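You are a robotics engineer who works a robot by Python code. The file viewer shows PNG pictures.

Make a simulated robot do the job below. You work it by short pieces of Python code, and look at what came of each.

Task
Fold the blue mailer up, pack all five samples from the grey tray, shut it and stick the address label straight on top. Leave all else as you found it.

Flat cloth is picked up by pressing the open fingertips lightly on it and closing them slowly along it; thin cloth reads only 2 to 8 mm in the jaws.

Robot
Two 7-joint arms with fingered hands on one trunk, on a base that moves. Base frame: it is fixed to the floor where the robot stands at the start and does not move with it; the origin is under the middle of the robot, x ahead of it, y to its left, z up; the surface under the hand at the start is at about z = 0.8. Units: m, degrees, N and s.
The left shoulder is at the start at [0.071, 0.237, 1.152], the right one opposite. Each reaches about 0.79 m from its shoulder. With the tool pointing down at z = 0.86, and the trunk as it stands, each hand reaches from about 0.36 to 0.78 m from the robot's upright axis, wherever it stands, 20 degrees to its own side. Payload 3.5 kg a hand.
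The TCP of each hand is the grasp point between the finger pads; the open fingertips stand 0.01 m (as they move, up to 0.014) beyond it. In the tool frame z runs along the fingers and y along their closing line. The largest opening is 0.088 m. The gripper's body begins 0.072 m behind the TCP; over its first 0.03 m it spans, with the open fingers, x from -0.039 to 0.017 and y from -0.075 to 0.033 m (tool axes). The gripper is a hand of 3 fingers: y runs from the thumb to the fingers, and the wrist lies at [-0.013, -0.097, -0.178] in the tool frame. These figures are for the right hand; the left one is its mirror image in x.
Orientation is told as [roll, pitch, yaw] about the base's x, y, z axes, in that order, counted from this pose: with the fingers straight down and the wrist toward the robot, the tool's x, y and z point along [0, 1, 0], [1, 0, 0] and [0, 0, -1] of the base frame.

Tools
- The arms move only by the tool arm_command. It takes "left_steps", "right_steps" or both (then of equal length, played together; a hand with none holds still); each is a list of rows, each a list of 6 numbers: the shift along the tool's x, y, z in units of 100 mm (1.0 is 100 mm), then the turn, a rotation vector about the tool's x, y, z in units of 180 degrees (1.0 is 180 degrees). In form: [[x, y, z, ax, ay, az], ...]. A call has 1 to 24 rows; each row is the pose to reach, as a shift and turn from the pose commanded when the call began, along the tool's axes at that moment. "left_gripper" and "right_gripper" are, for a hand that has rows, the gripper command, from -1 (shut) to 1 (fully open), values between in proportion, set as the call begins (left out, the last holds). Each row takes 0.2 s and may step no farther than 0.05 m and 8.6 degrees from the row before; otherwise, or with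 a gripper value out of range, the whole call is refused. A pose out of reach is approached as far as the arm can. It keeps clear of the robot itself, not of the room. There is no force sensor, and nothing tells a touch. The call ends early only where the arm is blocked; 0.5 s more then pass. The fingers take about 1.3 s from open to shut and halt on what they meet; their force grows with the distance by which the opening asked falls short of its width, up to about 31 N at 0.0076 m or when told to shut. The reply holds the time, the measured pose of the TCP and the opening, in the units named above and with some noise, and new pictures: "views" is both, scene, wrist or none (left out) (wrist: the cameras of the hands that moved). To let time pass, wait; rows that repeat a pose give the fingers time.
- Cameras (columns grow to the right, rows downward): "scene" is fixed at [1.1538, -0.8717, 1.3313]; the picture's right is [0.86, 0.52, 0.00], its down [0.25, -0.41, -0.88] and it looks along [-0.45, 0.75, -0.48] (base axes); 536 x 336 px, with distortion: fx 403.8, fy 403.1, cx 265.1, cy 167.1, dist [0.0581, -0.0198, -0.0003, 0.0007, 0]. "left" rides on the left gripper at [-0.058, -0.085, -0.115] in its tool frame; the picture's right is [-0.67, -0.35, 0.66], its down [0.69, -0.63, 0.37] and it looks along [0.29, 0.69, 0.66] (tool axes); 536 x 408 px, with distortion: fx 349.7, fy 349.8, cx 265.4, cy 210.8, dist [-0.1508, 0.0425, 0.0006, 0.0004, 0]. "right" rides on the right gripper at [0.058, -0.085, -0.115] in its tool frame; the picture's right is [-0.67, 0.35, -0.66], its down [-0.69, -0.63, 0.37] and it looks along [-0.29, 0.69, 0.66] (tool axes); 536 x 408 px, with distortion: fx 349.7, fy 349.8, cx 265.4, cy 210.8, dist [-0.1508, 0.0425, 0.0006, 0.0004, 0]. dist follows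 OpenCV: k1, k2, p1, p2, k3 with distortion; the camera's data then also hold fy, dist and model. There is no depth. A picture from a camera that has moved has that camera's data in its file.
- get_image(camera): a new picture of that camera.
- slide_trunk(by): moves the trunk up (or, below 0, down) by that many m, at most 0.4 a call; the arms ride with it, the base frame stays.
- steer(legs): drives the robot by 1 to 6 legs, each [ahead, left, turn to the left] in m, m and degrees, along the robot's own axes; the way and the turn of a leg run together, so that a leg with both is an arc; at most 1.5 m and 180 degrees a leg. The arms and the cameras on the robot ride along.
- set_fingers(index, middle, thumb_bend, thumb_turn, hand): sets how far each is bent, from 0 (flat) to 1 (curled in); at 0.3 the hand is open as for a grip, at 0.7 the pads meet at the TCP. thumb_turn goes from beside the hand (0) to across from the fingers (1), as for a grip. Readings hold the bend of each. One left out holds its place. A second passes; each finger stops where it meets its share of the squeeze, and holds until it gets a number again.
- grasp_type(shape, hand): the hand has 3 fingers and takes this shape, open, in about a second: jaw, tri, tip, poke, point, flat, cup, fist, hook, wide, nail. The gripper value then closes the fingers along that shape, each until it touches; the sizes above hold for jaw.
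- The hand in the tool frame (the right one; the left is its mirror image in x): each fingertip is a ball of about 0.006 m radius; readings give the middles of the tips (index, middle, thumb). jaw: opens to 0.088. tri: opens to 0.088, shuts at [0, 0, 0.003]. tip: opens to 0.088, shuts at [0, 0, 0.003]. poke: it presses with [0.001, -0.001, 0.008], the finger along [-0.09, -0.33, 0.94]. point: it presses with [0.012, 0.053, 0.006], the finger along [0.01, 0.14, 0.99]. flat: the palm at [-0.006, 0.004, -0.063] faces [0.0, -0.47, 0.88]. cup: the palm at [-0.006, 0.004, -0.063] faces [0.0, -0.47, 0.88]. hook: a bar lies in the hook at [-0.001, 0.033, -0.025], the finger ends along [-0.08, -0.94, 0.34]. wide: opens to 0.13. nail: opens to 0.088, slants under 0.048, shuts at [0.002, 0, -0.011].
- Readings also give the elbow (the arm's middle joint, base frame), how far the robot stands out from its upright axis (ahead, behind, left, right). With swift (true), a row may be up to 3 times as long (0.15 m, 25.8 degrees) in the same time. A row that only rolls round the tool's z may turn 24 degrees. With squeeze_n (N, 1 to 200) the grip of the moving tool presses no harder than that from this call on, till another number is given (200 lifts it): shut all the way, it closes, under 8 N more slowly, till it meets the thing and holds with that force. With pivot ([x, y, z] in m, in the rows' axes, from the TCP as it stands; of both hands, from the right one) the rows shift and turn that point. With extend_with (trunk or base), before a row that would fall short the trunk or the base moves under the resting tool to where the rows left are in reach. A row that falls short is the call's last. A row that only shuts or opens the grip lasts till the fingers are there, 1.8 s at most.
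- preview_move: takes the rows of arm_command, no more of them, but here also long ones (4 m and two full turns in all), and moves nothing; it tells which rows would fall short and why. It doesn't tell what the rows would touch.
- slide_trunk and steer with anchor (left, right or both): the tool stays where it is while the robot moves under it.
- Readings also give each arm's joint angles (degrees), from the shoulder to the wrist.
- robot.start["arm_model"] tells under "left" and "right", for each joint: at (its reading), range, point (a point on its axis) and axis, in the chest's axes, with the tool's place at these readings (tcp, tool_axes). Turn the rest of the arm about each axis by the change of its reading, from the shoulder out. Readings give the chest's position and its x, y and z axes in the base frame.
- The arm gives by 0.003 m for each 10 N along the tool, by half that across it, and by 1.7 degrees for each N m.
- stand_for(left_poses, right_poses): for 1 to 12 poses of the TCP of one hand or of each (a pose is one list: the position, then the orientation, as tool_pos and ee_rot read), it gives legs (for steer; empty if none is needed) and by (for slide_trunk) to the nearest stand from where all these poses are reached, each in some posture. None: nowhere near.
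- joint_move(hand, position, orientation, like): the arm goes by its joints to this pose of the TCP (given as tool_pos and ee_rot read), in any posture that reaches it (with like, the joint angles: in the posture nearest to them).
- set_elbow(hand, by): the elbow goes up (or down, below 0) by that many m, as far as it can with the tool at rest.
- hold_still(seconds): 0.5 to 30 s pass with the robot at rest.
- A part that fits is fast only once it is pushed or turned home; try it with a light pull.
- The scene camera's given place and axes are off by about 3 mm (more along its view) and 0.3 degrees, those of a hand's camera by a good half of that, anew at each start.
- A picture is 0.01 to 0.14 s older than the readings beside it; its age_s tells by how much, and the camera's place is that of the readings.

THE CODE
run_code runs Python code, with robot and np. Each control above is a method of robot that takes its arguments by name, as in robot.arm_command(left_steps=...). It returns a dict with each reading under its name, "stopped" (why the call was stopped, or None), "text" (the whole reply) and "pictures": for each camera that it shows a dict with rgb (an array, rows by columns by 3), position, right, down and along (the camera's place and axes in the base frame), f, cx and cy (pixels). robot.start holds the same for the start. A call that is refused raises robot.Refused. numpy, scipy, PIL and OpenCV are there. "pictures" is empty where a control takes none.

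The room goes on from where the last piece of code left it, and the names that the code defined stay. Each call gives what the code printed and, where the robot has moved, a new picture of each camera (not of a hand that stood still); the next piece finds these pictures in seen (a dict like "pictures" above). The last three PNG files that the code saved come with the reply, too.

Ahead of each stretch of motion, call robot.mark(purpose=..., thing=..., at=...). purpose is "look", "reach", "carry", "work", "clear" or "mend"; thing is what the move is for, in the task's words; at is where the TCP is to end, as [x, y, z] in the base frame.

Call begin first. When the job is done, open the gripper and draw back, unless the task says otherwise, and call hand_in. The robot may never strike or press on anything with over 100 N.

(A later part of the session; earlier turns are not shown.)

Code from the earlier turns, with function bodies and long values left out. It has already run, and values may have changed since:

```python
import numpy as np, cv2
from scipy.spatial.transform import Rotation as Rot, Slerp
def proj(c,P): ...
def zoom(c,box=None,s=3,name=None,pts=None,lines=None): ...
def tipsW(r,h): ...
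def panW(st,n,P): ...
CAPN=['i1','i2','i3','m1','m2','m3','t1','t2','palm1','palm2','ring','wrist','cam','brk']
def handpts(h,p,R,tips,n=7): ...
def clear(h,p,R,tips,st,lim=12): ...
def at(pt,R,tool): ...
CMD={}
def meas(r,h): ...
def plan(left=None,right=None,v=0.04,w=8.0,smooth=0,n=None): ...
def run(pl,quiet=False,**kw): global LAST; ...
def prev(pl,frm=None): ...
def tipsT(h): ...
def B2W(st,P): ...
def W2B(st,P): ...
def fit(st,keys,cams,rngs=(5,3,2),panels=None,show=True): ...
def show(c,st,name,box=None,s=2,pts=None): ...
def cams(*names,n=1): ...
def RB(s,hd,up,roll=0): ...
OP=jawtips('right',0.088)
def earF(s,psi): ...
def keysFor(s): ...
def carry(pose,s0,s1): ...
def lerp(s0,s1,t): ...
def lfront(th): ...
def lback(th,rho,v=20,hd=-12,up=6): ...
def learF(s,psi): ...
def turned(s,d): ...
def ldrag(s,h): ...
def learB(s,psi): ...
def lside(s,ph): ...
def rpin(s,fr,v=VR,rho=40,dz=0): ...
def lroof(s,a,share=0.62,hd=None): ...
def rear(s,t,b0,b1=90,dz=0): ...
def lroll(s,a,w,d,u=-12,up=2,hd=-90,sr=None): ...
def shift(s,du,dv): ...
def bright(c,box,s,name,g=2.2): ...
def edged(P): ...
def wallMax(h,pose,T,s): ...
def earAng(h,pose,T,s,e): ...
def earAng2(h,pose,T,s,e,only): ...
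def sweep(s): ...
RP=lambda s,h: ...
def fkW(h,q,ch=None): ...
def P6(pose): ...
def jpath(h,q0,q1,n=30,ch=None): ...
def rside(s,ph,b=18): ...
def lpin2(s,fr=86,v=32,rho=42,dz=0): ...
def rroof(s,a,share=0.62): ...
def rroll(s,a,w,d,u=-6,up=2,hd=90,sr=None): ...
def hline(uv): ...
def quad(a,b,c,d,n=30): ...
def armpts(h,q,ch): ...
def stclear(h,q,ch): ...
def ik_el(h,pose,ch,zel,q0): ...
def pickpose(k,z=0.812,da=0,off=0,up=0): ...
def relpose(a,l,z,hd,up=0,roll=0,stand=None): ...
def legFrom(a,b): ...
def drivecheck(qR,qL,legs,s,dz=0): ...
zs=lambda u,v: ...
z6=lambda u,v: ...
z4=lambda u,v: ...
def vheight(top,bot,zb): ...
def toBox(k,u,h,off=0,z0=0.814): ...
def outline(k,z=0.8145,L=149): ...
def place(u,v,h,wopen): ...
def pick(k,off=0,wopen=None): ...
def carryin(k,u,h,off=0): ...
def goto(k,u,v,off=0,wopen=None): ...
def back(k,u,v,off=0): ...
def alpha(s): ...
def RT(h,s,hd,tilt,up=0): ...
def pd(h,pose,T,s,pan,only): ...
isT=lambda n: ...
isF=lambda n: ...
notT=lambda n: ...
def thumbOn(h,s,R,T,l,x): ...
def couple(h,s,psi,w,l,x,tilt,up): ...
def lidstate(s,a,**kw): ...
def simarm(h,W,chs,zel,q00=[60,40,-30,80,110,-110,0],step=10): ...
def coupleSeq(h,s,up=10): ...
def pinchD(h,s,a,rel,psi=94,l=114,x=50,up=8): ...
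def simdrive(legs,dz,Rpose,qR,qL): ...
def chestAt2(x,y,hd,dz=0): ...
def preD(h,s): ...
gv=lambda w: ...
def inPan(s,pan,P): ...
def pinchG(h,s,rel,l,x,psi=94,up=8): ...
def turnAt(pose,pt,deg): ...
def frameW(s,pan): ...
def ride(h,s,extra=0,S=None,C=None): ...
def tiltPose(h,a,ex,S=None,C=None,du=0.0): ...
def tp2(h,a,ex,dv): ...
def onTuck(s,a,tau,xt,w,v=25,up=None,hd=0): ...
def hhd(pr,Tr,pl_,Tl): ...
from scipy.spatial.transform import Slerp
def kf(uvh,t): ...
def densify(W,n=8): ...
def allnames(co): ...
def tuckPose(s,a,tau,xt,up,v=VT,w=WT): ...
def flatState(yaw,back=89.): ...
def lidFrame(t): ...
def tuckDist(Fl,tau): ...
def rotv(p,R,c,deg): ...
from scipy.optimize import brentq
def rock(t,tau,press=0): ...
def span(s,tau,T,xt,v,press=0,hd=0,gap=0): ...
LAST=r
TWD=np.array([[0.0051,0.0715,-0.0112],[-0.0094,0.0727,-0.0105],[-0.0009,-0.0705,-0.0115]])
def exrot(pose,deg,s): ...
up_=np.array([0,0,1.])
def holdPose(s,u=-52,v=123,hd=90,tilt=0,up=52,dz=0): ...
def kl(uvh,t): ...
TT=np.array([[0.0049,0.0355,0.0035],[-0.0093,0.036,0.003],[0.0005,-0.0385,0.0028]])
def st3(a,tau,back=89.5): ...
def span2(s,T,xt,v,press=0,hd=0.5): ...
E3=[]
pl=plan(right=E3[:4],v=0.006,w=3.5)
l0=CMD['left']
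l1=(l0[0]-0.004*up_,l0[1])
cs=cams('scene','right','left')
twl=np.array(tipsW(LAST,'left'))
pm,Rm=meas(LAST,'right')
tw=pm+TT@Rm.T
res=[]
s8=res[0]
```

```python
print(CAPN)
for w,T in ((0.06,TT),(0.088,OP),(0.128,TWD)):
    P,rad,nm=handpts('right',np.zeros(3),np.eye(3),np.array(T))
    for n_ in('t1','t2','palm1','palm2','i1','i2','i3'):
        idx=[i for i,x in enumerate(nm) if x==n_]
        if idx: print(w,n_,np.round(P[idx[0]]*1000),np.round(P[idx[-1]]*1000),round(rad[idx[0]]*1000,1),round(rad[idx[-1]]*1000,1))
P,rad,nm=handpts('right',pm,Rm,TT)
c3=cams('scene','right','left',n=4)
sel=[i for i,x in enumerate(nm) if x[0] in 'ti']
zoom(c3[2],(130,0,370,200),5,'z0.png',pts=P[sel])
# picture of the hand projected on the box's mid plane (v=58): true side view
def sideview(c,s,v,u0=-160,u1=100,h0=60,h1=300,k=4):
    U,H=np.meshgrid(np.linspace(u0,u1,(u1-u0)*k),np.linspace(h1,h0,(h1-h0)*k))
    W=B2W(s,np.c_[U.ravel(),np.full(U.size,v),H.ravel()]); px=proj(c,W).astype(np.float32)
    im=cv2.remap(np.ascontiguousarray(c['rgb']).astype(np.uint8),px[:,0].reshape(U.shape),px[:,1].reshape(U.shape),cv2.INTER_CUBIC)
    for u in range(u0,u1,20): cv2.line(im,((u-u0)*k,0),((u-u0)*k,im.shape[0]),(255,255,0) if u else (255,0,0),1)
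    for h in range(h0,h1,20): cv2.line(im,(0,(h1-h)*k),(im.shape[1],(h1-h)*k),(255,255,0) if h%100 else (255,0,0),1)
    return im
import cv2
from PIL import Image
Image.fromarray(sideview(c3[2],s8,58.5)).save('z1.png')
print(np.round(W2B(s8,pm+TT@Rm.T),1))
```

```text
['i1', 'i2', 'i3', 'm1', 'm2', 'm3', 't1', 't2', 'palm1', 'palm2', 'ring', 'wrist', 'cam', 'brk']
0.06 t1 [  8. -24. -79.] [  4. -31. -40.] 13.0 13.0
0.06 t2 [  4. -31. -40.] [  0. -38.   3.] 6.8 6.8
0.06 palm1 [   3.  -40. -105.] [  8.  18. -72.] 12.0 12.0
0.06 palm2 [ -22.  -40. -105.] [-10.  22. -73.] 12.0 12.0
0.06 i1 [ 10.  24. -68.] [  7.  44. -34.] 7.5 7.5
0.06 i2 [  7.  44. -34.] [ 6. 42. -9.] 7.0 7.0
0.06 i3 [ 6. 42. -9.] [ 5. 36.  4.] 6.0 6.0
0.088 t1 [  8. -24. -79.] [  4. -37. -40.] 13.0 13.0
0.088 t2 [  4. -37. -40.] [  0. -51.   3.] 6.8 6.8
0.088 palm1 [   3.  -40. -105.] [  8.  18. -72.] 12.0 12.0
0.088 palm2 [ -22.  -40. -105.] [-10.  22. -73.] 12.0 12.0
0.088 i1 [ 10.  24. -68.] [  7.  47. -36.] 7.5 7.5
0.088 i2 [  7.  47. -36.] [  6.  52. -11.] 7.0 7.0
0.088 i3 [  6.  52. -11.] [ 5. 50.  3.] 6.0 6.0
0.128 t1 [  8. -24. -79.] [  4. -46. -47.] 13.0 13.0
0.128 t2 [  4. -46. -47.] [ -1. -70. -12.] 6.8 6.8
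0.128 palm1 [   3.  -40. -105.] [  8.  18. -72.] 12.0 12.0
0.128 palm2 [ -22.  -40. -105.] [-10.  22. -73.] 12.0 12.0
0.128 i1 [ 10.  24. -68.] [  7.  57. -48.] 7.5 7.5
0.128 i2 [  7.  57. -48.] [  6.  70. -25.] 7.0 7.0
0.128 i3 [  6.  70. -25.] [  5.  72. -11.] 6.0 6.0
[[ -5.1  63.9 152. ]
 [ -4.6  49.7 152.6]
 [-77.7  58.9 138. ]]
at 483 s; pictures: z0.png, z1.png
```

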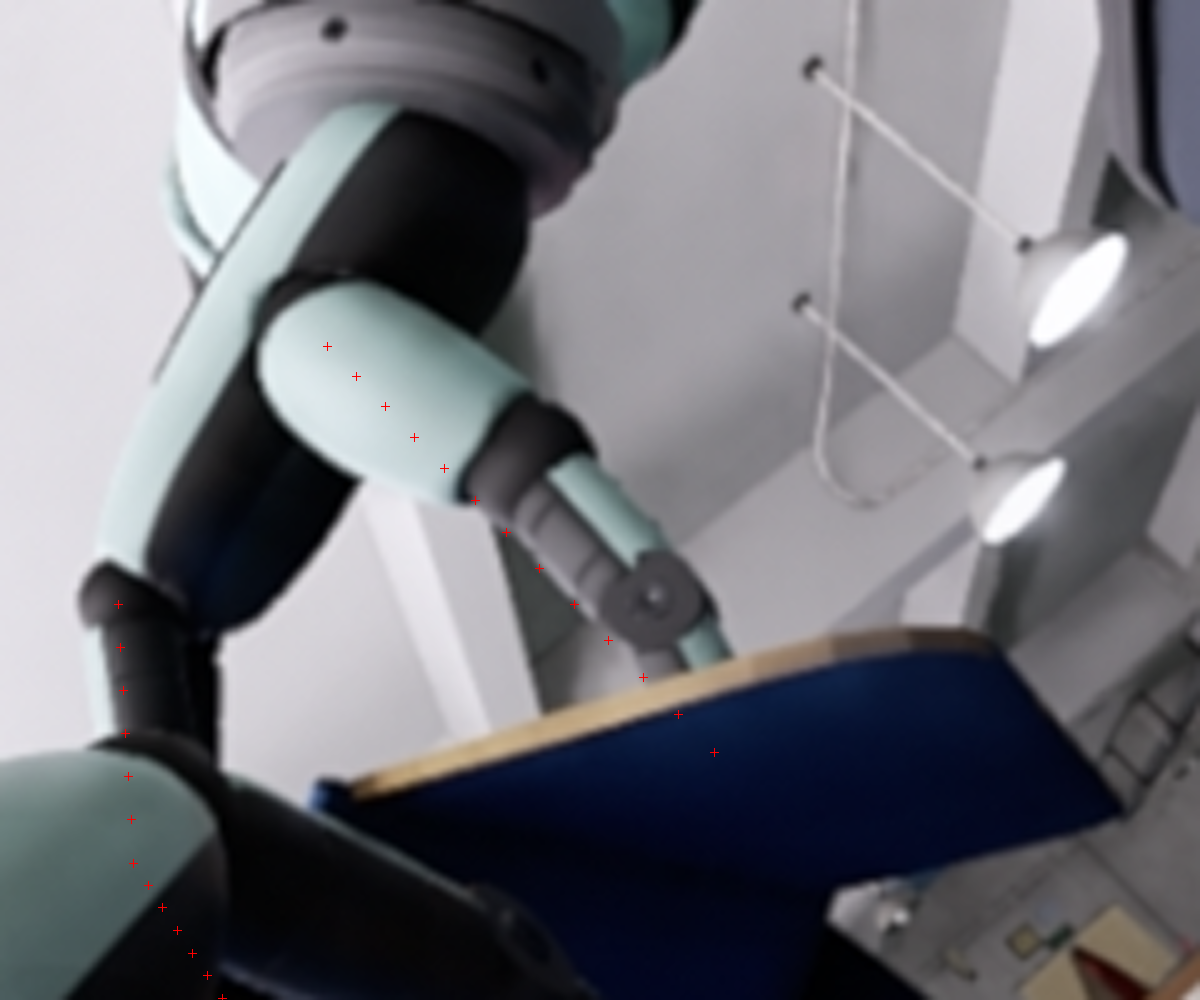

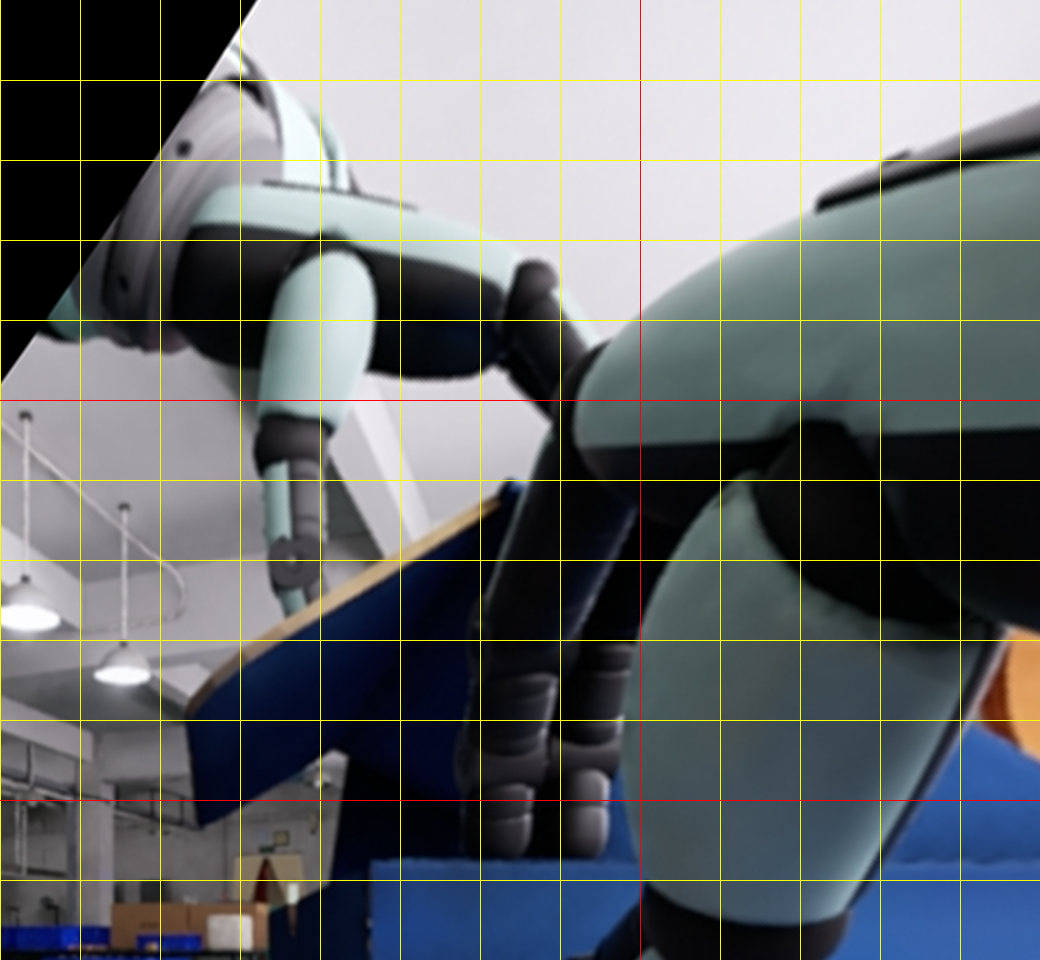

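```python
sE=dict(s8,z=0.002); sE=fit(dict(sE,lid=65.5,tuck=60),['x','y','z','yaw','back','lid','tuck'],c3,(5,3,2)); print(alpha(sE))
def st3(a,tau,back=86): return dict(sE,back=back,lid=a+90-back,tuck=tau,dustL=90,dustR=90)
def span3(s,T,xt,v,gap=0,hd=0.5,upmin=-40):
    th=panW(s,'tuck',(311+xt,v,-7.5-gap))
    f=lambda up:max(inPan(s,'lid',at(th,RB(s,hd,up),T[2])[0]+T[:2]@RB(s,hd,up).T)[:,2])+7.5
    up=max(brentq(f,-40,60),upmin); return at(th,RB(s,hd,up),T[2]),up
OFFR=np.array([0.001,-0.0005,-0.002])
T10=np.array([[0.005,0.0565,-0.0008],[-0.0094,0.057,-0.0005],[0.0,-0.0575,-0.0015]])
A1,u1=span3(st3(57,42),TT,34,56,gap=2); A2,u2=span3(st3(57,42),T10,60,54,gap=3)
print(u1,u2,np.round(CMD['right'][0],4),np.round(A1[0],4),np.round(A2[0],4))
A1=(A1[0]+OFFR,A1[1]); A2=(A2[0]+OFFR,A2[1])
print(np.round(W2B(sE,CMD['right'][0]+TT@CMD['right'][1].T)).tolist(),np.round(W2B(sE,A1[0]+TT@A1[1].T)).tolist(),np.round(W2B(sE,A2[0]+T10@A2[1].T)).tolist())
E4=[]
for a,tau,xt in((57,50,61),(57,62,62),(57,75,62),(57,88,61),(58,100,60),(60,108,58),(64,110,54),(68,108,48)):
    s=st3(a,tau); pose,up=span3(s,T10,xt,54,upmin=a+tau-138); E4.append((pose[0]+OFFR,pose[1]))
    tip=W2B(s,panW(s,'tuck',(381,0,0)))
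    print(a,tau,round(up,1),np.round(inPan(s,'lid',pose[0]+T10[0]@pose[1].T)[[0,2]]-[155,0]),'tip',np.round(tip[[0,2]]),{k:(round(x[0],1),x[1]) for k,x in clear('right',*pose,T10,s,10).items()},round(pd('right',pose,T10,s,'tuck',lambda n:n=='t1')[0],1))
pl=plan(right=[A1,A2]+E4,v=0.01,w=6); print(len(pl['right']),prev(pl))
```

```text
{'x': (0.494, 0.3), 'y': (-0.3571, 0.4), 'z': (0.0011, 0.3), 'yaw': (-16.7, 0.1), 'back': (85.1, 0.5), 'lid': (67.6, 0.7), 'tuck': (58.6, 0.9)} n 158 med 0.24
62.677327420412325
-14.177207816477576 -12.158628432798361 [ 0.4753 -0.2898  0.9481] [ 0.4683 -0.2911  0.961 ] [ 0.4603 -0.2901  0.951 ]
[[-2.0, 64.0, 149.0], [-1.0, 50.0, 150.0], [-74.0, 59.0, 135.0]] [[-9.0, 61.0, 144.0], [-8.0, 47.0, 144.0], [-80.0, 56.0, 163.0]] [[5.0, 60.0, 135.0], [5.0, 45.0, 135.0], [-106.0, 54.0, 160.0]]
57 50 -7.0 [98. -7.] tip [-113.  140.] {'lid': (-0.0, 'i3'), 'tuck': (-0.8, 't2')} 22.8
57 62 -1.6 [94. -8.] tip [-108.  127.] {'lid': (0.0, 'i3'), 'tuck': (-0.8, 't2')} 18.8
57 75 2.4 [86. -8.] tip [-99. 114.] {'lid': (0.0, 'i3'), 'tuck': (-0.8, 't2')} 13.0
57 88 7 [ 78. -12.] tip [-87. 103.] {'lid': (4.5, 'i3'), 'tuck': (-0.8, 't2')} 7.1
58 100 20 [ 82. -29.] tip [-74.  94.] {'tuck': (-0.8, 't2')} 7.1
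60 108 30 [ 88. -41.] tip [-65.  85.] {'tuck': (-0.8, 't2')} 7.1
64 110 36 [ 90. -47.] tip [-63.  75.] {'tuck': (-0.8, 't2')} 7.1
68 108 38 [ 91. -50.] tip [-65.  64.] {'front': (5.1, 't2'), 'lid': (8.7, 't1'), 'tuck': (-0.8, 't2')} 7.1
16 every row is in reach
right fingertips at the last pose, as now bent (base frame): [[0.517, -0.302, 0.943], [0.513, -0.316, 0.943], [0.457, -0.29, 0.897]]
at 483 s; pictures: scene
```

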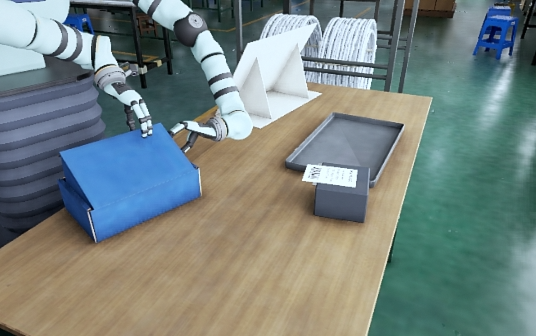

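```python
robot.mark(purpose='mend',thing='tuck flap of the mailer lid',at=list(A2[0]))
r=run(plan(right=[A1],v=0.01,w=6.5))
r=run(plan(right=[(A2[0]+np.array([0.002,0,0.003]),A2[1]),A2],n=3),right_gripper=2*0.10/0.13-1)
print(r['right_bend'],np.round(tipsT('right'),4).tolist())
cs=cams('scene','right','left',n=2)
pm,Rm=meas(LAST,'right'); tw=pm+T10@Rm.T
for a,tau in ((57,42),(57,48)):
    s8=fit(st3(a,tau),['x','y','z','yaw','back','lid','tuck'],cs,(10,6,3,2))
    print('  ',round(alpha(s8),1),'thumb on tuck',np.round(inPan(s8,'tuck',tw[2])-[311,0,0],1),'fingers on lid',np.round(inPan(s8,'lid',tw[:2])-[155,0,0],1).tolist())
for i,c in enumerate(cs): show(c,s8,'v%d.png'%i,(20,40,300,280) if i==0 else None,3 if i==0 else 2)
```

```text
> right joints allow a turn about the tool's z of: [50.0, -160.0]
right t 485.6 [ 0.4692 -0.2923  0.96  ] [  0.1  14.1 -16.1] err mm [-0.1 -0.7  1. ] deg 0.1 w 0.0588 q [ 80   8 -90  90  83 -97 138]
  > right joints allow a turn about the tool's z of: [40.0, -70.0]
right t 486.7 [ 0.461  -0.2913  0.9497] [  0.1  12.  -16.2] err mm [-0.3 -0.7  0.7] deg 0.2 w 0.1014 q [ 79   7 -92  91  81 -98 142]
[0.26, 0.25, 0.04, 1.0] [[0.0053, 0.0561, -0.0014], [-0.0098, 0.0582, -0.0017], [0.0001, -0.0554, -0.0012]]
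{'x': (0.4938, 0.3), 'y': (-0.358, 0.3), 'z': (0.0013, 0.3), 'yaw': (-16.8, 0.1), 'back': (85.9, 0.4), 'lid': (61.9, 0.6), 'tuck': (39.9, 0.8)} n 209 med 0.22
   57.8 thumb on tuck [58.2 53.9 -9. ] fingers on lid [[99.2, 60.0, -8.3], [98.5, 45.6, -8.2]]
{'x': (0.4938, 0.3), 'y': (-0.358, 0.3), 'z': (0.0013, 0.4), 'yaw': (-16.7, 0.1), 'back': (85.8, 0.6), 'lid': (63.8, 0.9), 'tuck': (52.2, 1.1)} n 183 med 0.24
   59.6 thumb on tuck [ 50.5  53.9 -25.9] fingers on lid [[99.1, 59.9, -11.3], [98.4, 45.5, -11.2]]
at 487 s; pictures: scene, right, v0.png, v1.png, v2.png
```

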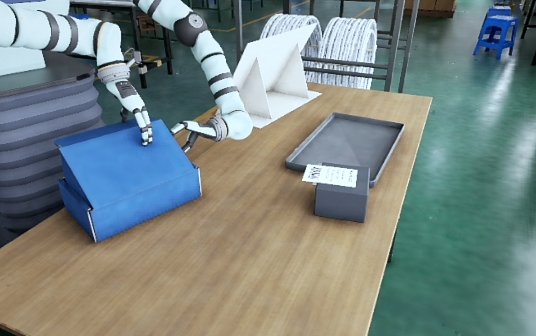

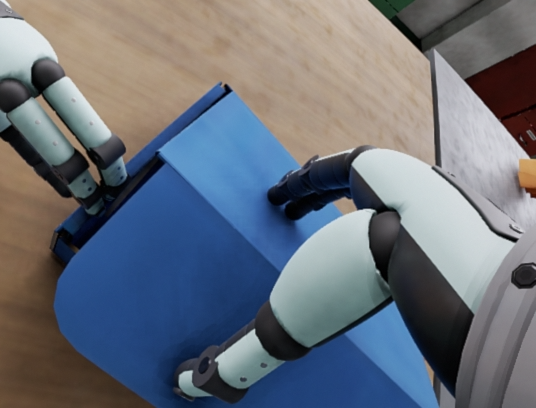

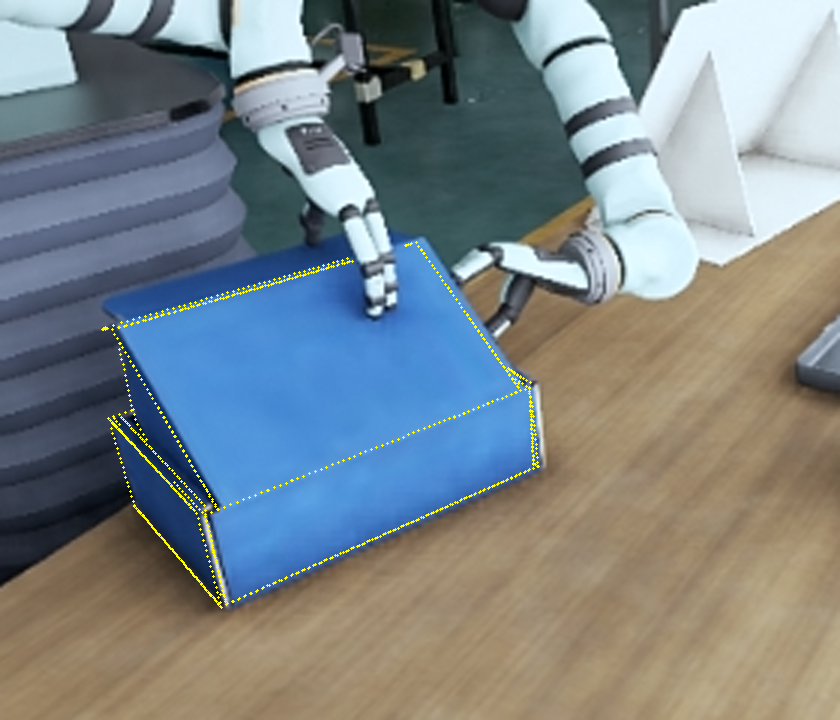

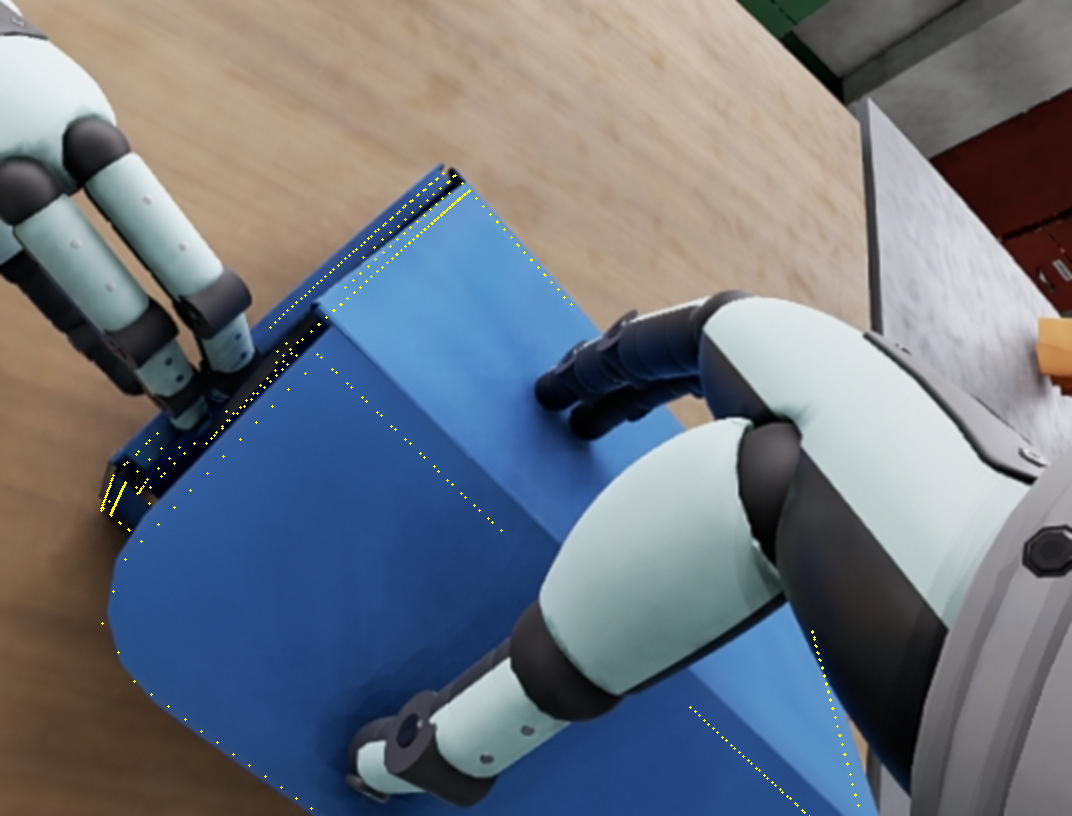

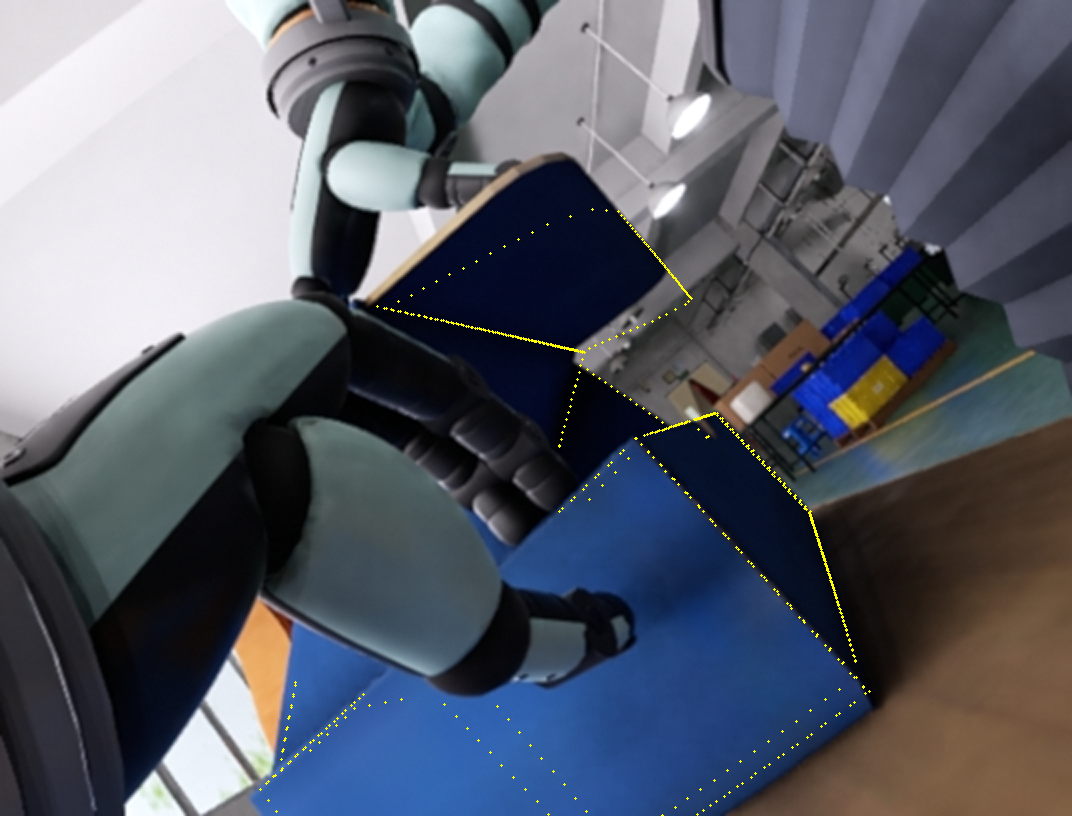

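```python
sE=fit(st3(57.8,40),['x','y','z','yaw','back','lid','tuck'],cs,(4,3,2))
T10=np.array([[0.005,0.0565,-0.0012],[-0.0096,0.0575,-0.0012],[0.0,-0.056,-0.0014]])
OFFR=np.array([0.0008,0.0005,-0.0012])
def mkE4(L,v=54):
    out=[]
    for a,tau,xt in L:
        s=st3(a,tau); pose,up=span3(s,T10,xt,v,upmin=a+tau-140); out.append((pose[0]+OFFR,pose[1]))
    return out
E4=mkE4(((57.5,40,63),(57.5,52,63),(57.5,64,63),(57.5,76,63)))
robot.mark(purpose='work',thing='tuck flap of the mailer lid',at=list(E4[-1][0]))
pl=plan(right=E4,v=0.005,w=3.5); print(len(pl['right']))
r=run(pl)
print(r['right_bend'],np.round(tipsT('right'),4).tolist())
cs=cams('scene','right','left',n=2)
pm,Rm=meas(LAST,'right'); tw=pm+T10@Rm.T
res=[]
for a,tau in ((58,75),(60,68),(62,62)):
    s8=fit(st3(a,tau),['x','y','z','yaw','back','lid','tuck'],cs,(8,5,3,2)); res.append(s8)
    print('  ',round(alpha(s8),1),'thumb on tuck',np.round(inPan(s8,'tuck',tw[2])-[311,0,0],1),'fingers on lid',np.round(inPan(s8,'lid',tw[:2])-[155,0,0],1).tolist())
s8=min(res,key=lambda s:abs(inPan(s,'tuck',tw[2])[2]+7))
for i,c in enumerate(cs): show(c,s8,'v%d.png'%i,(20,40,300,280) if i==0 else None,3 if i==0 else 2)
```

```text
{'x': (0.4938, 0.3), 'y': (-0.358, 0.3), 'z': (0.0013, 0.3), 'yaw': (-16.8, 0.1), 'back': (85.9, 0.4), 'lid': (61.9, 0.6), 'tuck': (39.9, 0.8)} n 208 med 0.23
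8
  > right joints allow a turn about the tool's z of: [30.0, -160.0]
right t 489.1 [ 0.4678 -0.2934  0.9269] [ -0.1  -3.8 -16.2] err mm [-2.1 -0.3  0.7] deg 0.3 w 0.1006 q [  79    1 -101   91   69 -105  156]
[0.26, 0.27, 0.06, 0.98] [[0.0053, 0.0561, -0.0014], [-0.0083, 0.0548, 0.0001], [0.0004, -0.0569, -0.0023]]
{'x': (0.4939, 0.3), 'y': (-0.3573, 0.4), 'z': (0.0012, 0.4), 'yaw': (-16.7, 0.1), 'back': (85.8, 0.5), 'lid': (64.5, 0.7), 'tuck': (65.9, 0.7)} n 176 med 0.34
   60.3 thumb on tuck [57.7 53.2 -3.2] fingers on lid [[88.6, 59.2, -10.6], [87.6, 44.6, -11.2]]
{'x': (0.4939, 0.3), 'y': (-0.3573, 0.3), 'z': (0.0012, 0.4), 'yaw': (-16.7, 0.1), 'back': (85.8, 0.5), 'lid': (64.5, 0.6), 'tuck': (65.9, 0.7)} n 177 med 0.34
   60.3 thumb on tuck [57.7 53.2 -3.2] fingers on lid [[88.6, 59.2, -10.6], [87.6, 44.7, -11.2]]
{'x': (0.4939, 0.3), 'y': (-0.3574, 0.3), 'z': (0.0012, 0.4), 'yaw': (-16.7, 0.1), 'back': (85.8, 0.5), 'lid': (64.5, 0.6), 'tuck': (65.9, 0.7)} n 178 med 0.35
   60.3 thumb on tuck [57.7 53.2 -3.2] fingers on lid [[88.6, 59.3, -10.6], [87.6, 44.7, -11.2]]
at 489 s; pictures: scene, right, v0.png, v1.png, v2.png
```

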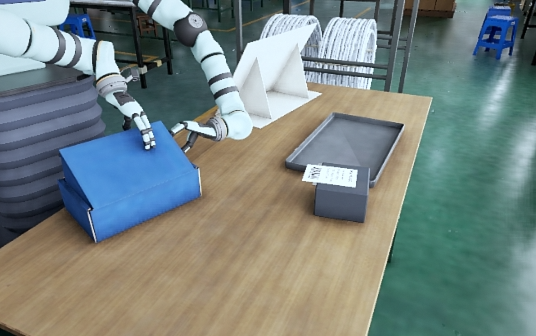

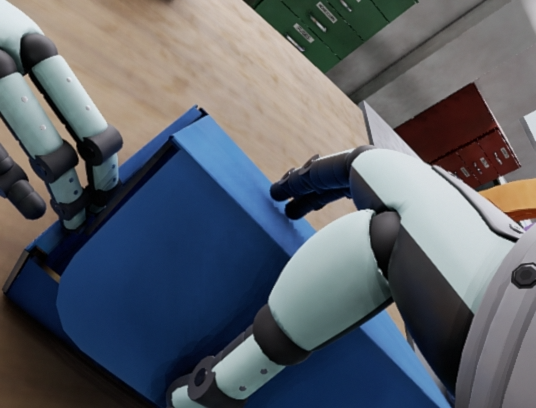

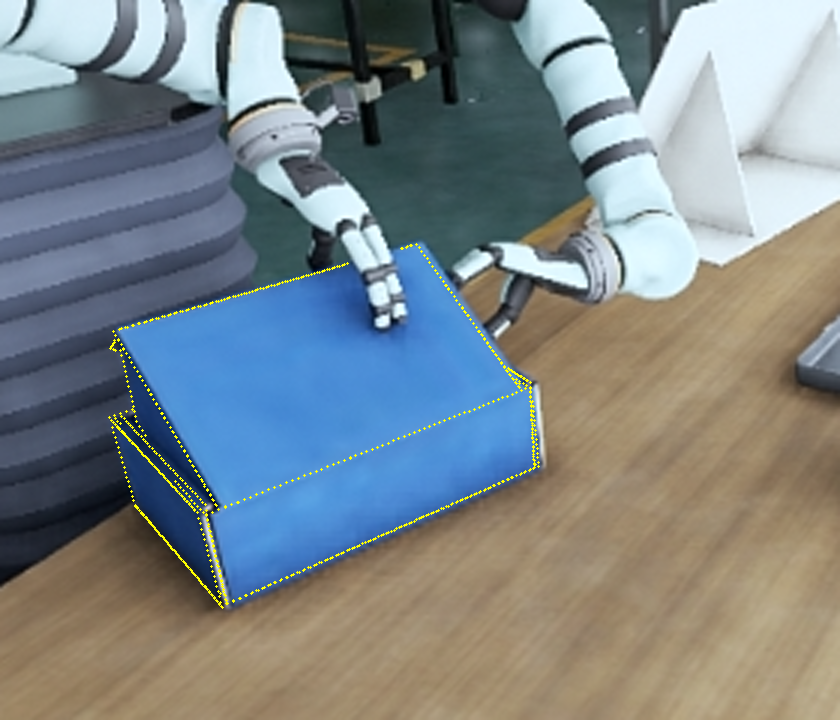

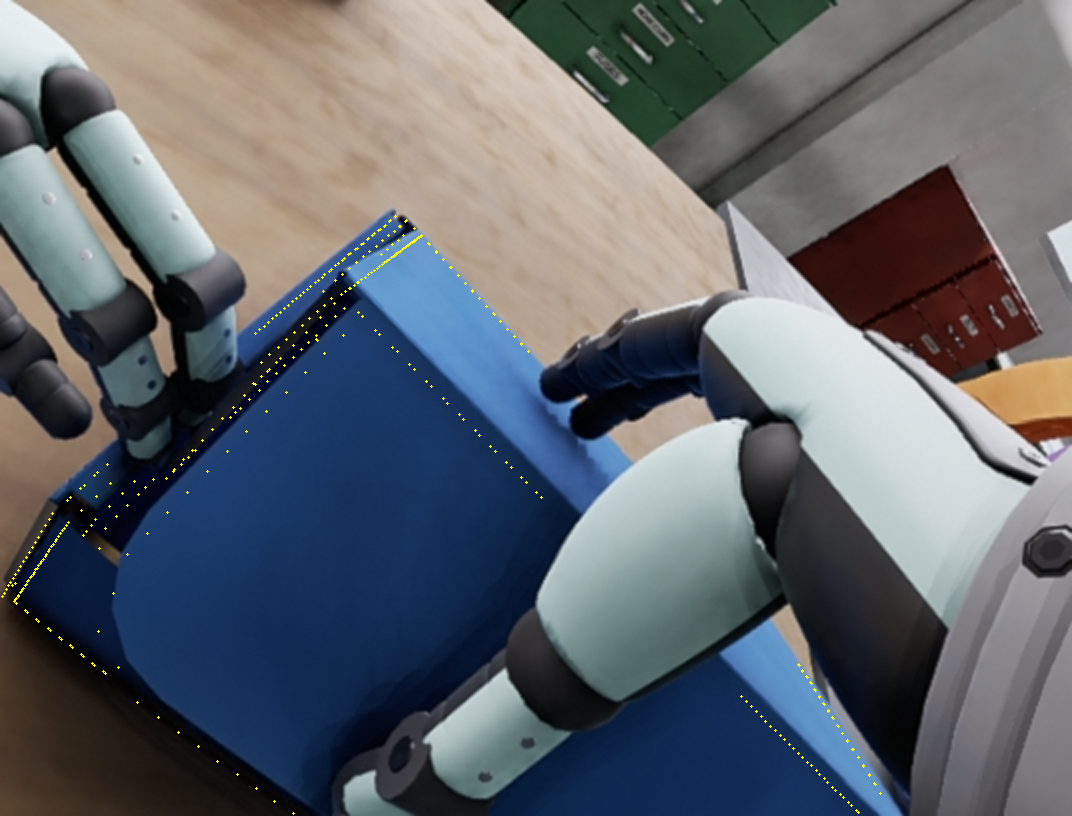

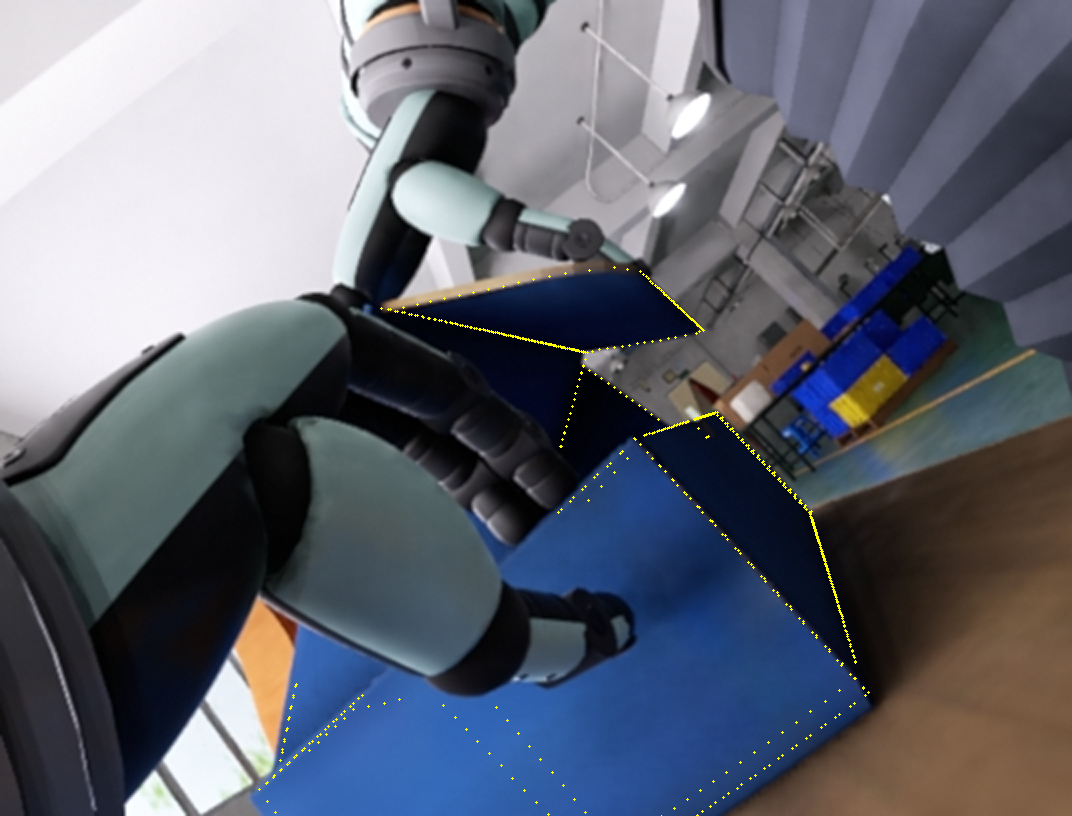

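```python
c3=cams('scene','right','left',n=4)
im=sideview(c3[2],s8,54,u0=-140,u1=20,h0=60,h1=220,k=6)
def mark2(im,uh,u0=-140,h1=220,k=6,col=(255,0,255)):
    for u,h in uh: cv2.circle(im,(int((u-u0)*k),int((h1-h)*k)),4,col,-1)
pts=W2B(s8,np.array([panW(s8,'tuck',(311+x,54,0)) for x in(0,20,40,60,70)]))[:,[0,2]]
mark2(im,pts); mark2(im,W2B(s8,tw)[:,[0,2]],col=(0,255,0))
Image.fromarray(im).save('z1.png'); print(np.round(pts),np.round(W2B(s8,tw)))
```

```text
[[ -51.  153.]
 [ -67.  141.]
 [ -83.  129.]
 [ -99.  118.]
 [-107.  112.]] [[ 13.  59. 129.]
 [ 14.  45. 129.]
 [-99.  53. 122.]]
at 489 s; pictures: z1.png
```

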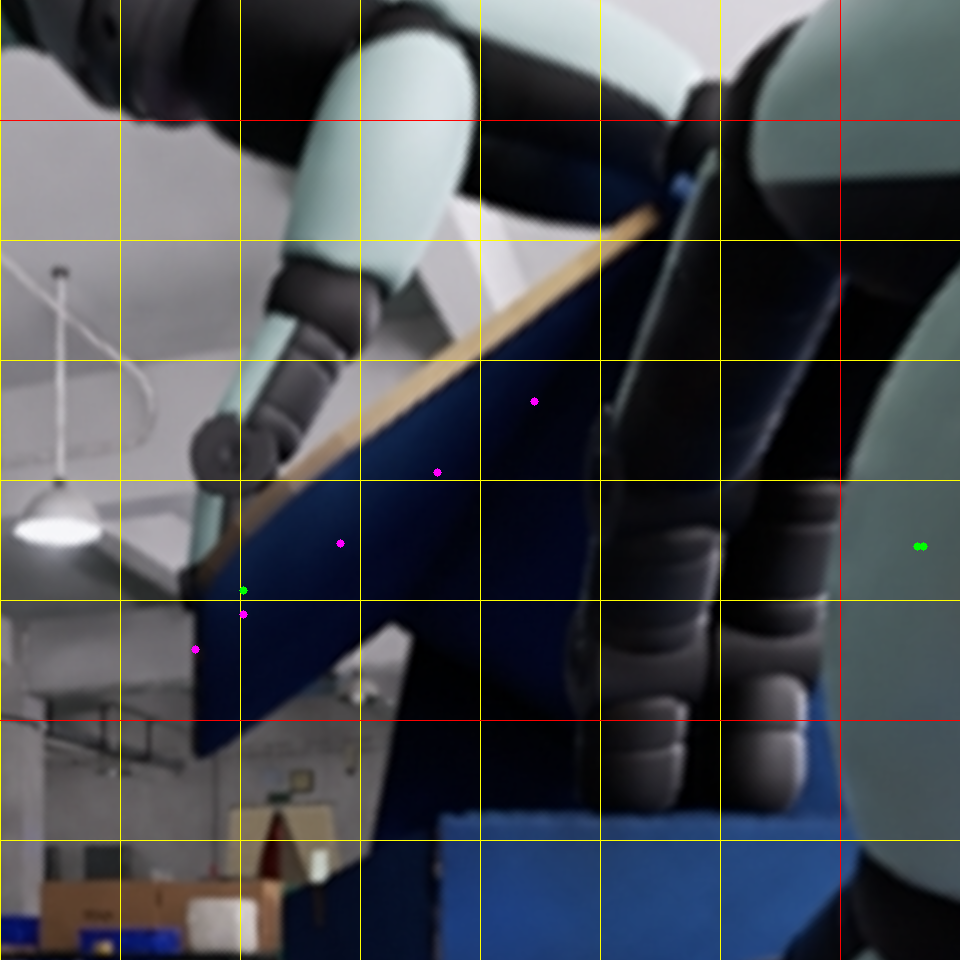

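```python
sE=dict(s8)
thc=panW(dict(sE,tuck=66.5),'tuck',(311+61,54,-7.5)); TE_=T10.copy(); TE_[2]=CMD['right'][1].T@(thc-(CMD['right'][0]-OFFR)); print(np.round(TE_[2],4))
def mkE5(L,v=54,T=None,dup=150):
    out=[]; T=TE_ if T is None else T
    for a,tau,xt in L:
        s=st3(a,tau,85.8); pose,up=span3(s,T,xt,v,upmin=a+tau-dup); out.append((pose[0]+OFFR,pose[1]))
        print(a,tau,round(up,1),np.round(inPan(s,'lid',pose[0]+T[0]@pose[1].T)[[0,2]]-[155,0]),'edge',np.round(W2B(s,panW(s,'tuck',(381,0,0)))[[0,2]]),'thumb',np.round(W2B(s,pose[0]+pose[1]@T[2])[[0,2]]))
    return out
E5=mkE5(((59.8,78,61),(59.5,89,61),(59.5,99,60.5),(60,107,60)))
robot.mark(purpose='work',thing='tuck flap of the mailer lid',at=list(E5[-1][0]))
pl=plan(right=E5,v=0.005,w=3.5); print(len(pl['right']))
r=run(pl)
print(r['right_bend'],np.round(tipsT('right'),4).tolist(),r['left_tool_pos'])
cs=cams('scene','right','left',n=2)
pm,Rm=meas(LAST,'right'); tw=pm+TE_@Rm.T
res=[]
for a,tau in ((60,106),(62,98),(64,88)):
    s8=fit(st3(a,tau),['x','y','z','yaw','back','lid','tuck'],cs,(8,5,3,2)); res.append(s8)
    print('  ',round(alpha(s8),1),'thumb on tuck',np.round(inPan(s8,'tuck',tw[2])-[311,0,0],1),'fingers on lid',np.round(inPan(s8,'lid',tw[:2])-[155,0,0],1).tolist())
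s8=min(res,key=lambda s:abs(inPan(s,'tuck',tw[2])[2]+6))
for i,c in enumerate(cs): show(c,s8,'v%d.png'%i,(20,40,300,280) if i==0 else None,3 if i==0 else 2)
```

```text
[ 0.0007 -0.0622 -0.0026]
59.8 78 4.0 [77. -8.] edge [-97. 102.] thumb [-97. 114.]
59.5 89 5.3 [68. -7.] edge [-86.  95.] thumb [-88. 107.]
59.5 99 8.5 [ 61. -13.] edge [-76.  90.] thumb [-79. 101.]
60 107 17 [ 64. -26.] edge [-66.  86.] thumb [-71.  97.]
10
  > right joints allow a turn about the tool's z of: [30.0, -170.0]
right t 491.6 [ 0.4957 -0.3025  0.916 ] [ -0.3 -16.8 -16.1] err mm [-3.9 -0.4  1.5] deg 0.4 w 0.1005 q [  68    0  -99   86   52 -115  156]
[0.28, 0.26, 0.1, 0.98] [[0.0047, 0.055, -0.0012], [-0.009, 0.0555, 0.0008], [0.0014, -0.0558, -0.0018]] [0.4869, -0.2121, 0.8702]
{'x': (0.4941, 0.3), 'y': (-0.3557, 0.5), 'z': (0.0009, 0.3), 'yaw': (-16.7, 0.1), 'back': (83.6, 1.8), 'lid': (67.6, 1.9), 'tuck': (101.5, 2.3)} n 125 med 0.28
   61.2 thumb on tuck [57.8 51.6 -8. ] fingers on lid [[68.3, 57.0, -25.5], [67.5, 42.4, -26.4]]
{'x': (0.4941, 0.3), 'y': (-0.3557, 0.5), 'z': (0.0009, 0.3), 'yaw': (-16.7, 0.1), 'back': (83.8, 1.6), 'lid': (67.4, 1.7), 'tuck': (101.8, 2.1)} n 126 med 0.3
   61.2 thumb on tuck [57.8 51.5 -8. ] fingers on lid [[68.0, 57.0, -25.6], [67.3, 42.4, -26.5]]
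{'x': (0.4942, 0.3), 'y': (-0.3555, 0.4), 'z': (0.0009, 0.3), 'yaw': (-16.8, 0.1), 'back': (86.9, 1.6), 'lid': (63.5, 2.1), 'tuck': (89.4, 2.2)} n 144 med 0.38
   60.4 thumb on tuck [58.4 51.2  9.1] fingers on lid [[64.7, 56.8, -26.4], [63.9, 42.3, -27.3]]
at 492 s; pictures: scene, right, v0.png, v1.png, v2.png
```

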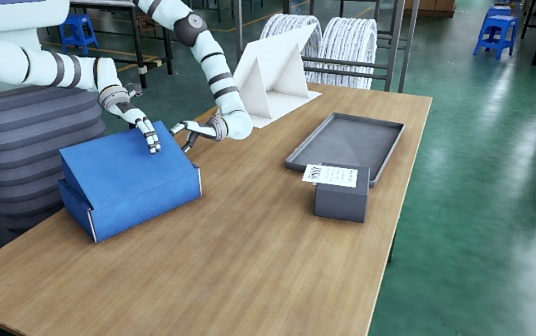

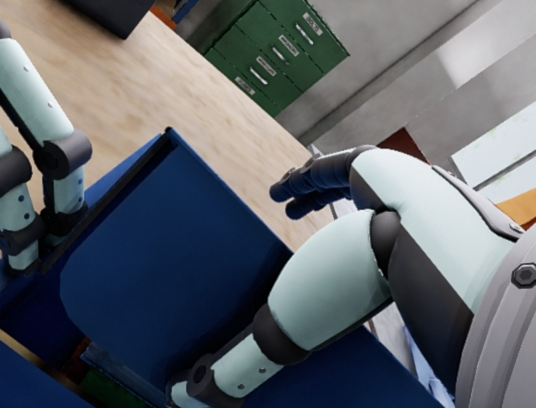

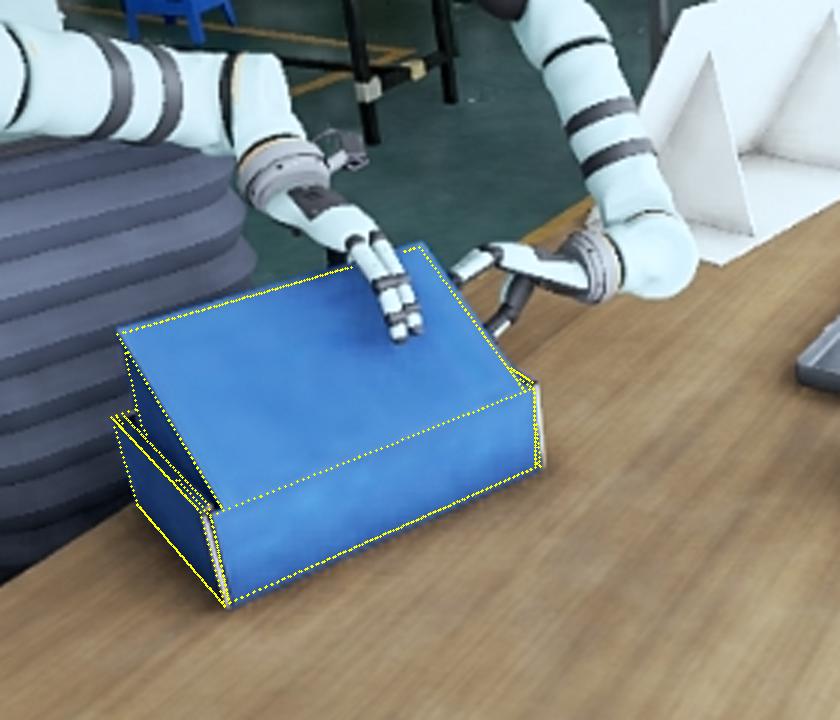

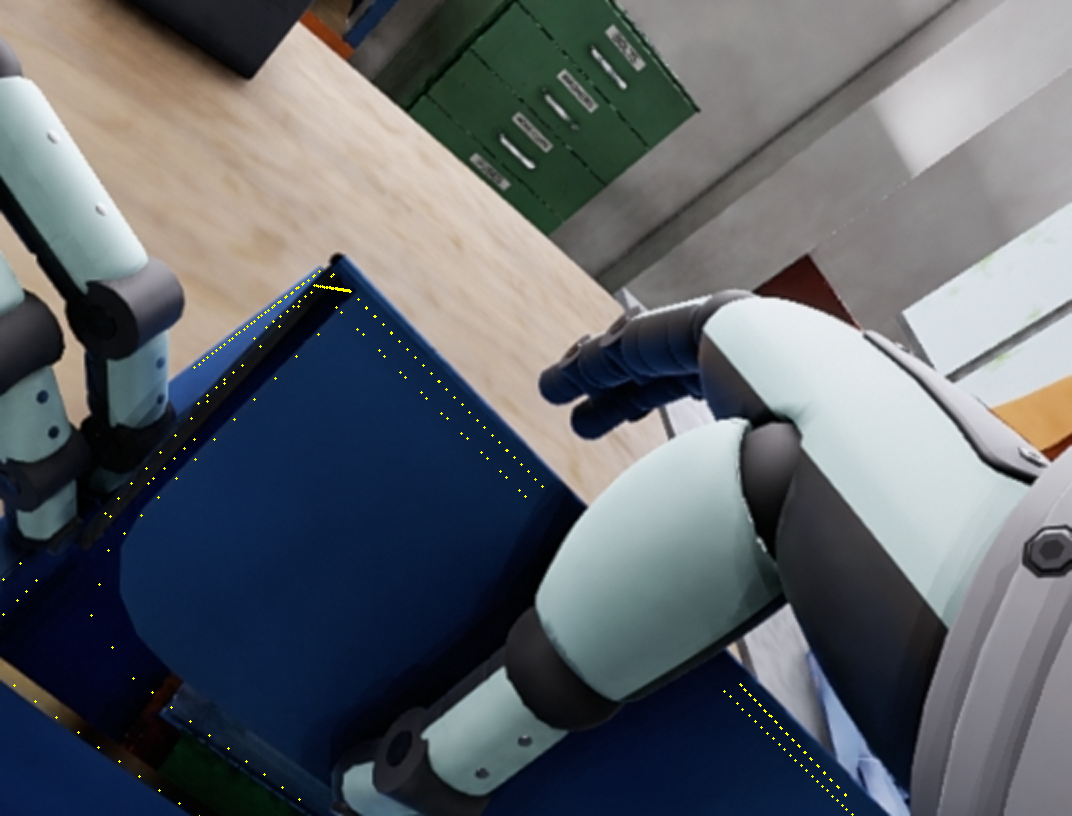

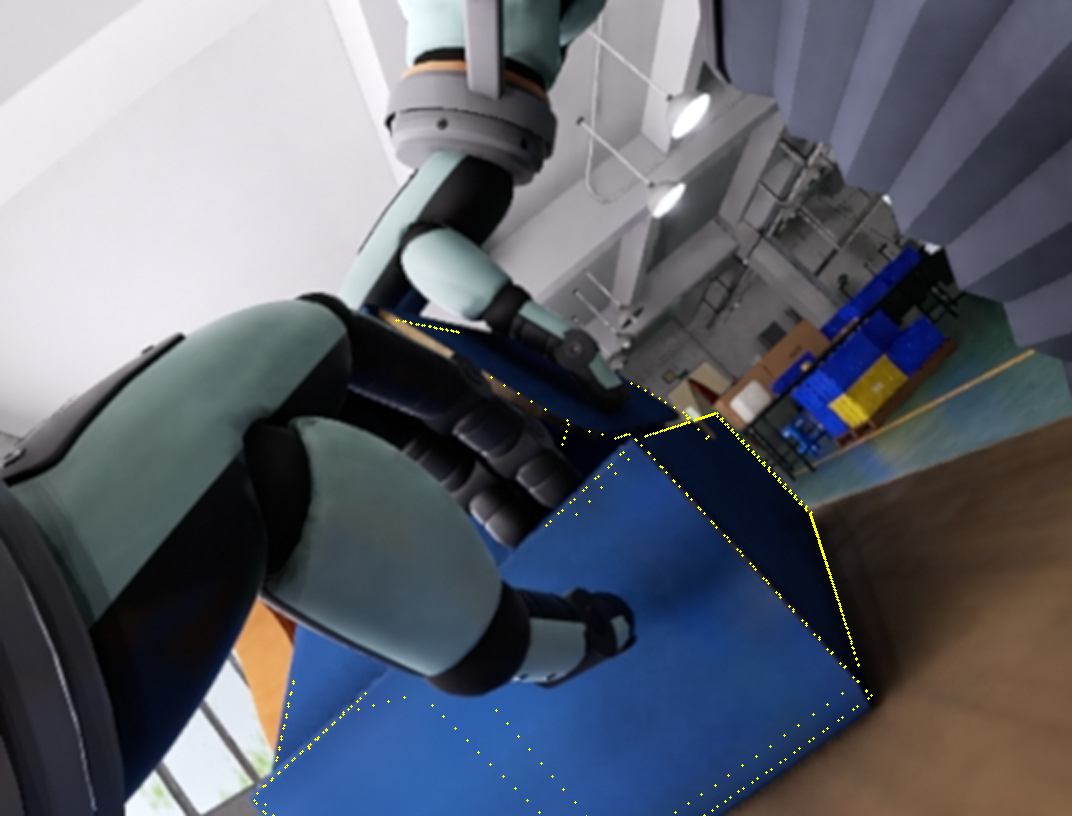

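```python
sE=dict(s8,back=85,lid=60.4+5)
T6=TT.copy(); T6[2]=[0.0007,-0.042,0.002]
c0=CMD['right']; th0=c0[0]+c0[1]@TE_[2]
def mk6(a,tau,xt,press=0):
    s=st3(a,tau,85.8); pose,up=span2(s,T6,xt,53,press=press)
    print(a,tau,round(up,1),np.round(inPan(s,'lid',pose[0]+T6[0]@pose[1].T)[[0,2]]-[155,0]),'edge',np.round(W2B(s,panW(s,'tuck',(381,0,0)))[[0,2]]),'thumb',np.round(W2B(s,pose[0]+pose[1]@T6[2])[[0,2]]),{k:(round(x[0],1),x[1]) for k,x in clear('right',*pose,T6,s,8).items()},round(pd('right',pose,T6,s,'tuck',lambda n:n=='t1')[0],1))
    return (pose[0]+OFFR,pose[1])
N1=mk6(60.3,107,58.5); print(np.round(th0,4),np.round(N1[0]+N1[1]@T6[2],4))
E6=[mk6(*x) for x in ((63,108,57.5,0.5),(66,108,54,1),(70,106,45,1.5),(74,103.5,35,1.5))]
slx=Slerp([0,1],Rot.from_matrix([c0[1],N1[1]]))
rowsN=[(c0[0]+(N1[0]-c0[0])*t,slx(t).as_matrix()) for t in (0.4,0.78,1)]
sv=CMD['right']; CMD['right']=N1; rest=plan(right=E6[:3],v=0.005,w=3)['right']; CMD['right']=sv
pl={'right':rowsN+rest}; print(len(pl['right']),prev(pl))
```

```text
60.3 107 29.3 [105.  -8.] edge [-66.  85.] thumb [-71.  98.] {'lid': (0.0, 'i3'), 'tuck': (-0.8, 't2')} 14.3
[ 0.4419 -0.2846  0.8988] [ 0.442  -0.284   0.8991]
63 108 29.8 [102.  -7.] edge [-65.  77.] thumb [-71.  91.] {'lid': (-0.5, 'i3'), 'tuck': (-0.8, 't2')} 12.1
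66 108 28.1 [98. -7.] edge [-65.  70.] thumb [-71.  86.] {'front': (4.8, 't2'), 'lid': (-1.0, 'i3'), 'tuck': (-0.8, 't2')} 8.9
70 106 22.6 [93. -6.] edge [-67.  59.] thumb [-73.  85.] {'front': (2.6, 't2'), 'lid': (-1.5, 'i3'), 'tuck': (-0.8, 't2')} 3.5
74 103.5 17.7 [90. -6.] edge [-68.  49.] thumb [-74.  84.] {'front': (1.1, 't2'), 'lid': (-1.5, 'i3'), 'tuck': (-0.8, 't2')} 1.1
9 every row is in reach
right fingertips at the last pose, as now bent (base frame): [[0.526, -0.305, 0.928], [0.524, -0.318, 0.926], [0.426, -0.28, 0.886]]
at 492 s; pictures: scene
```

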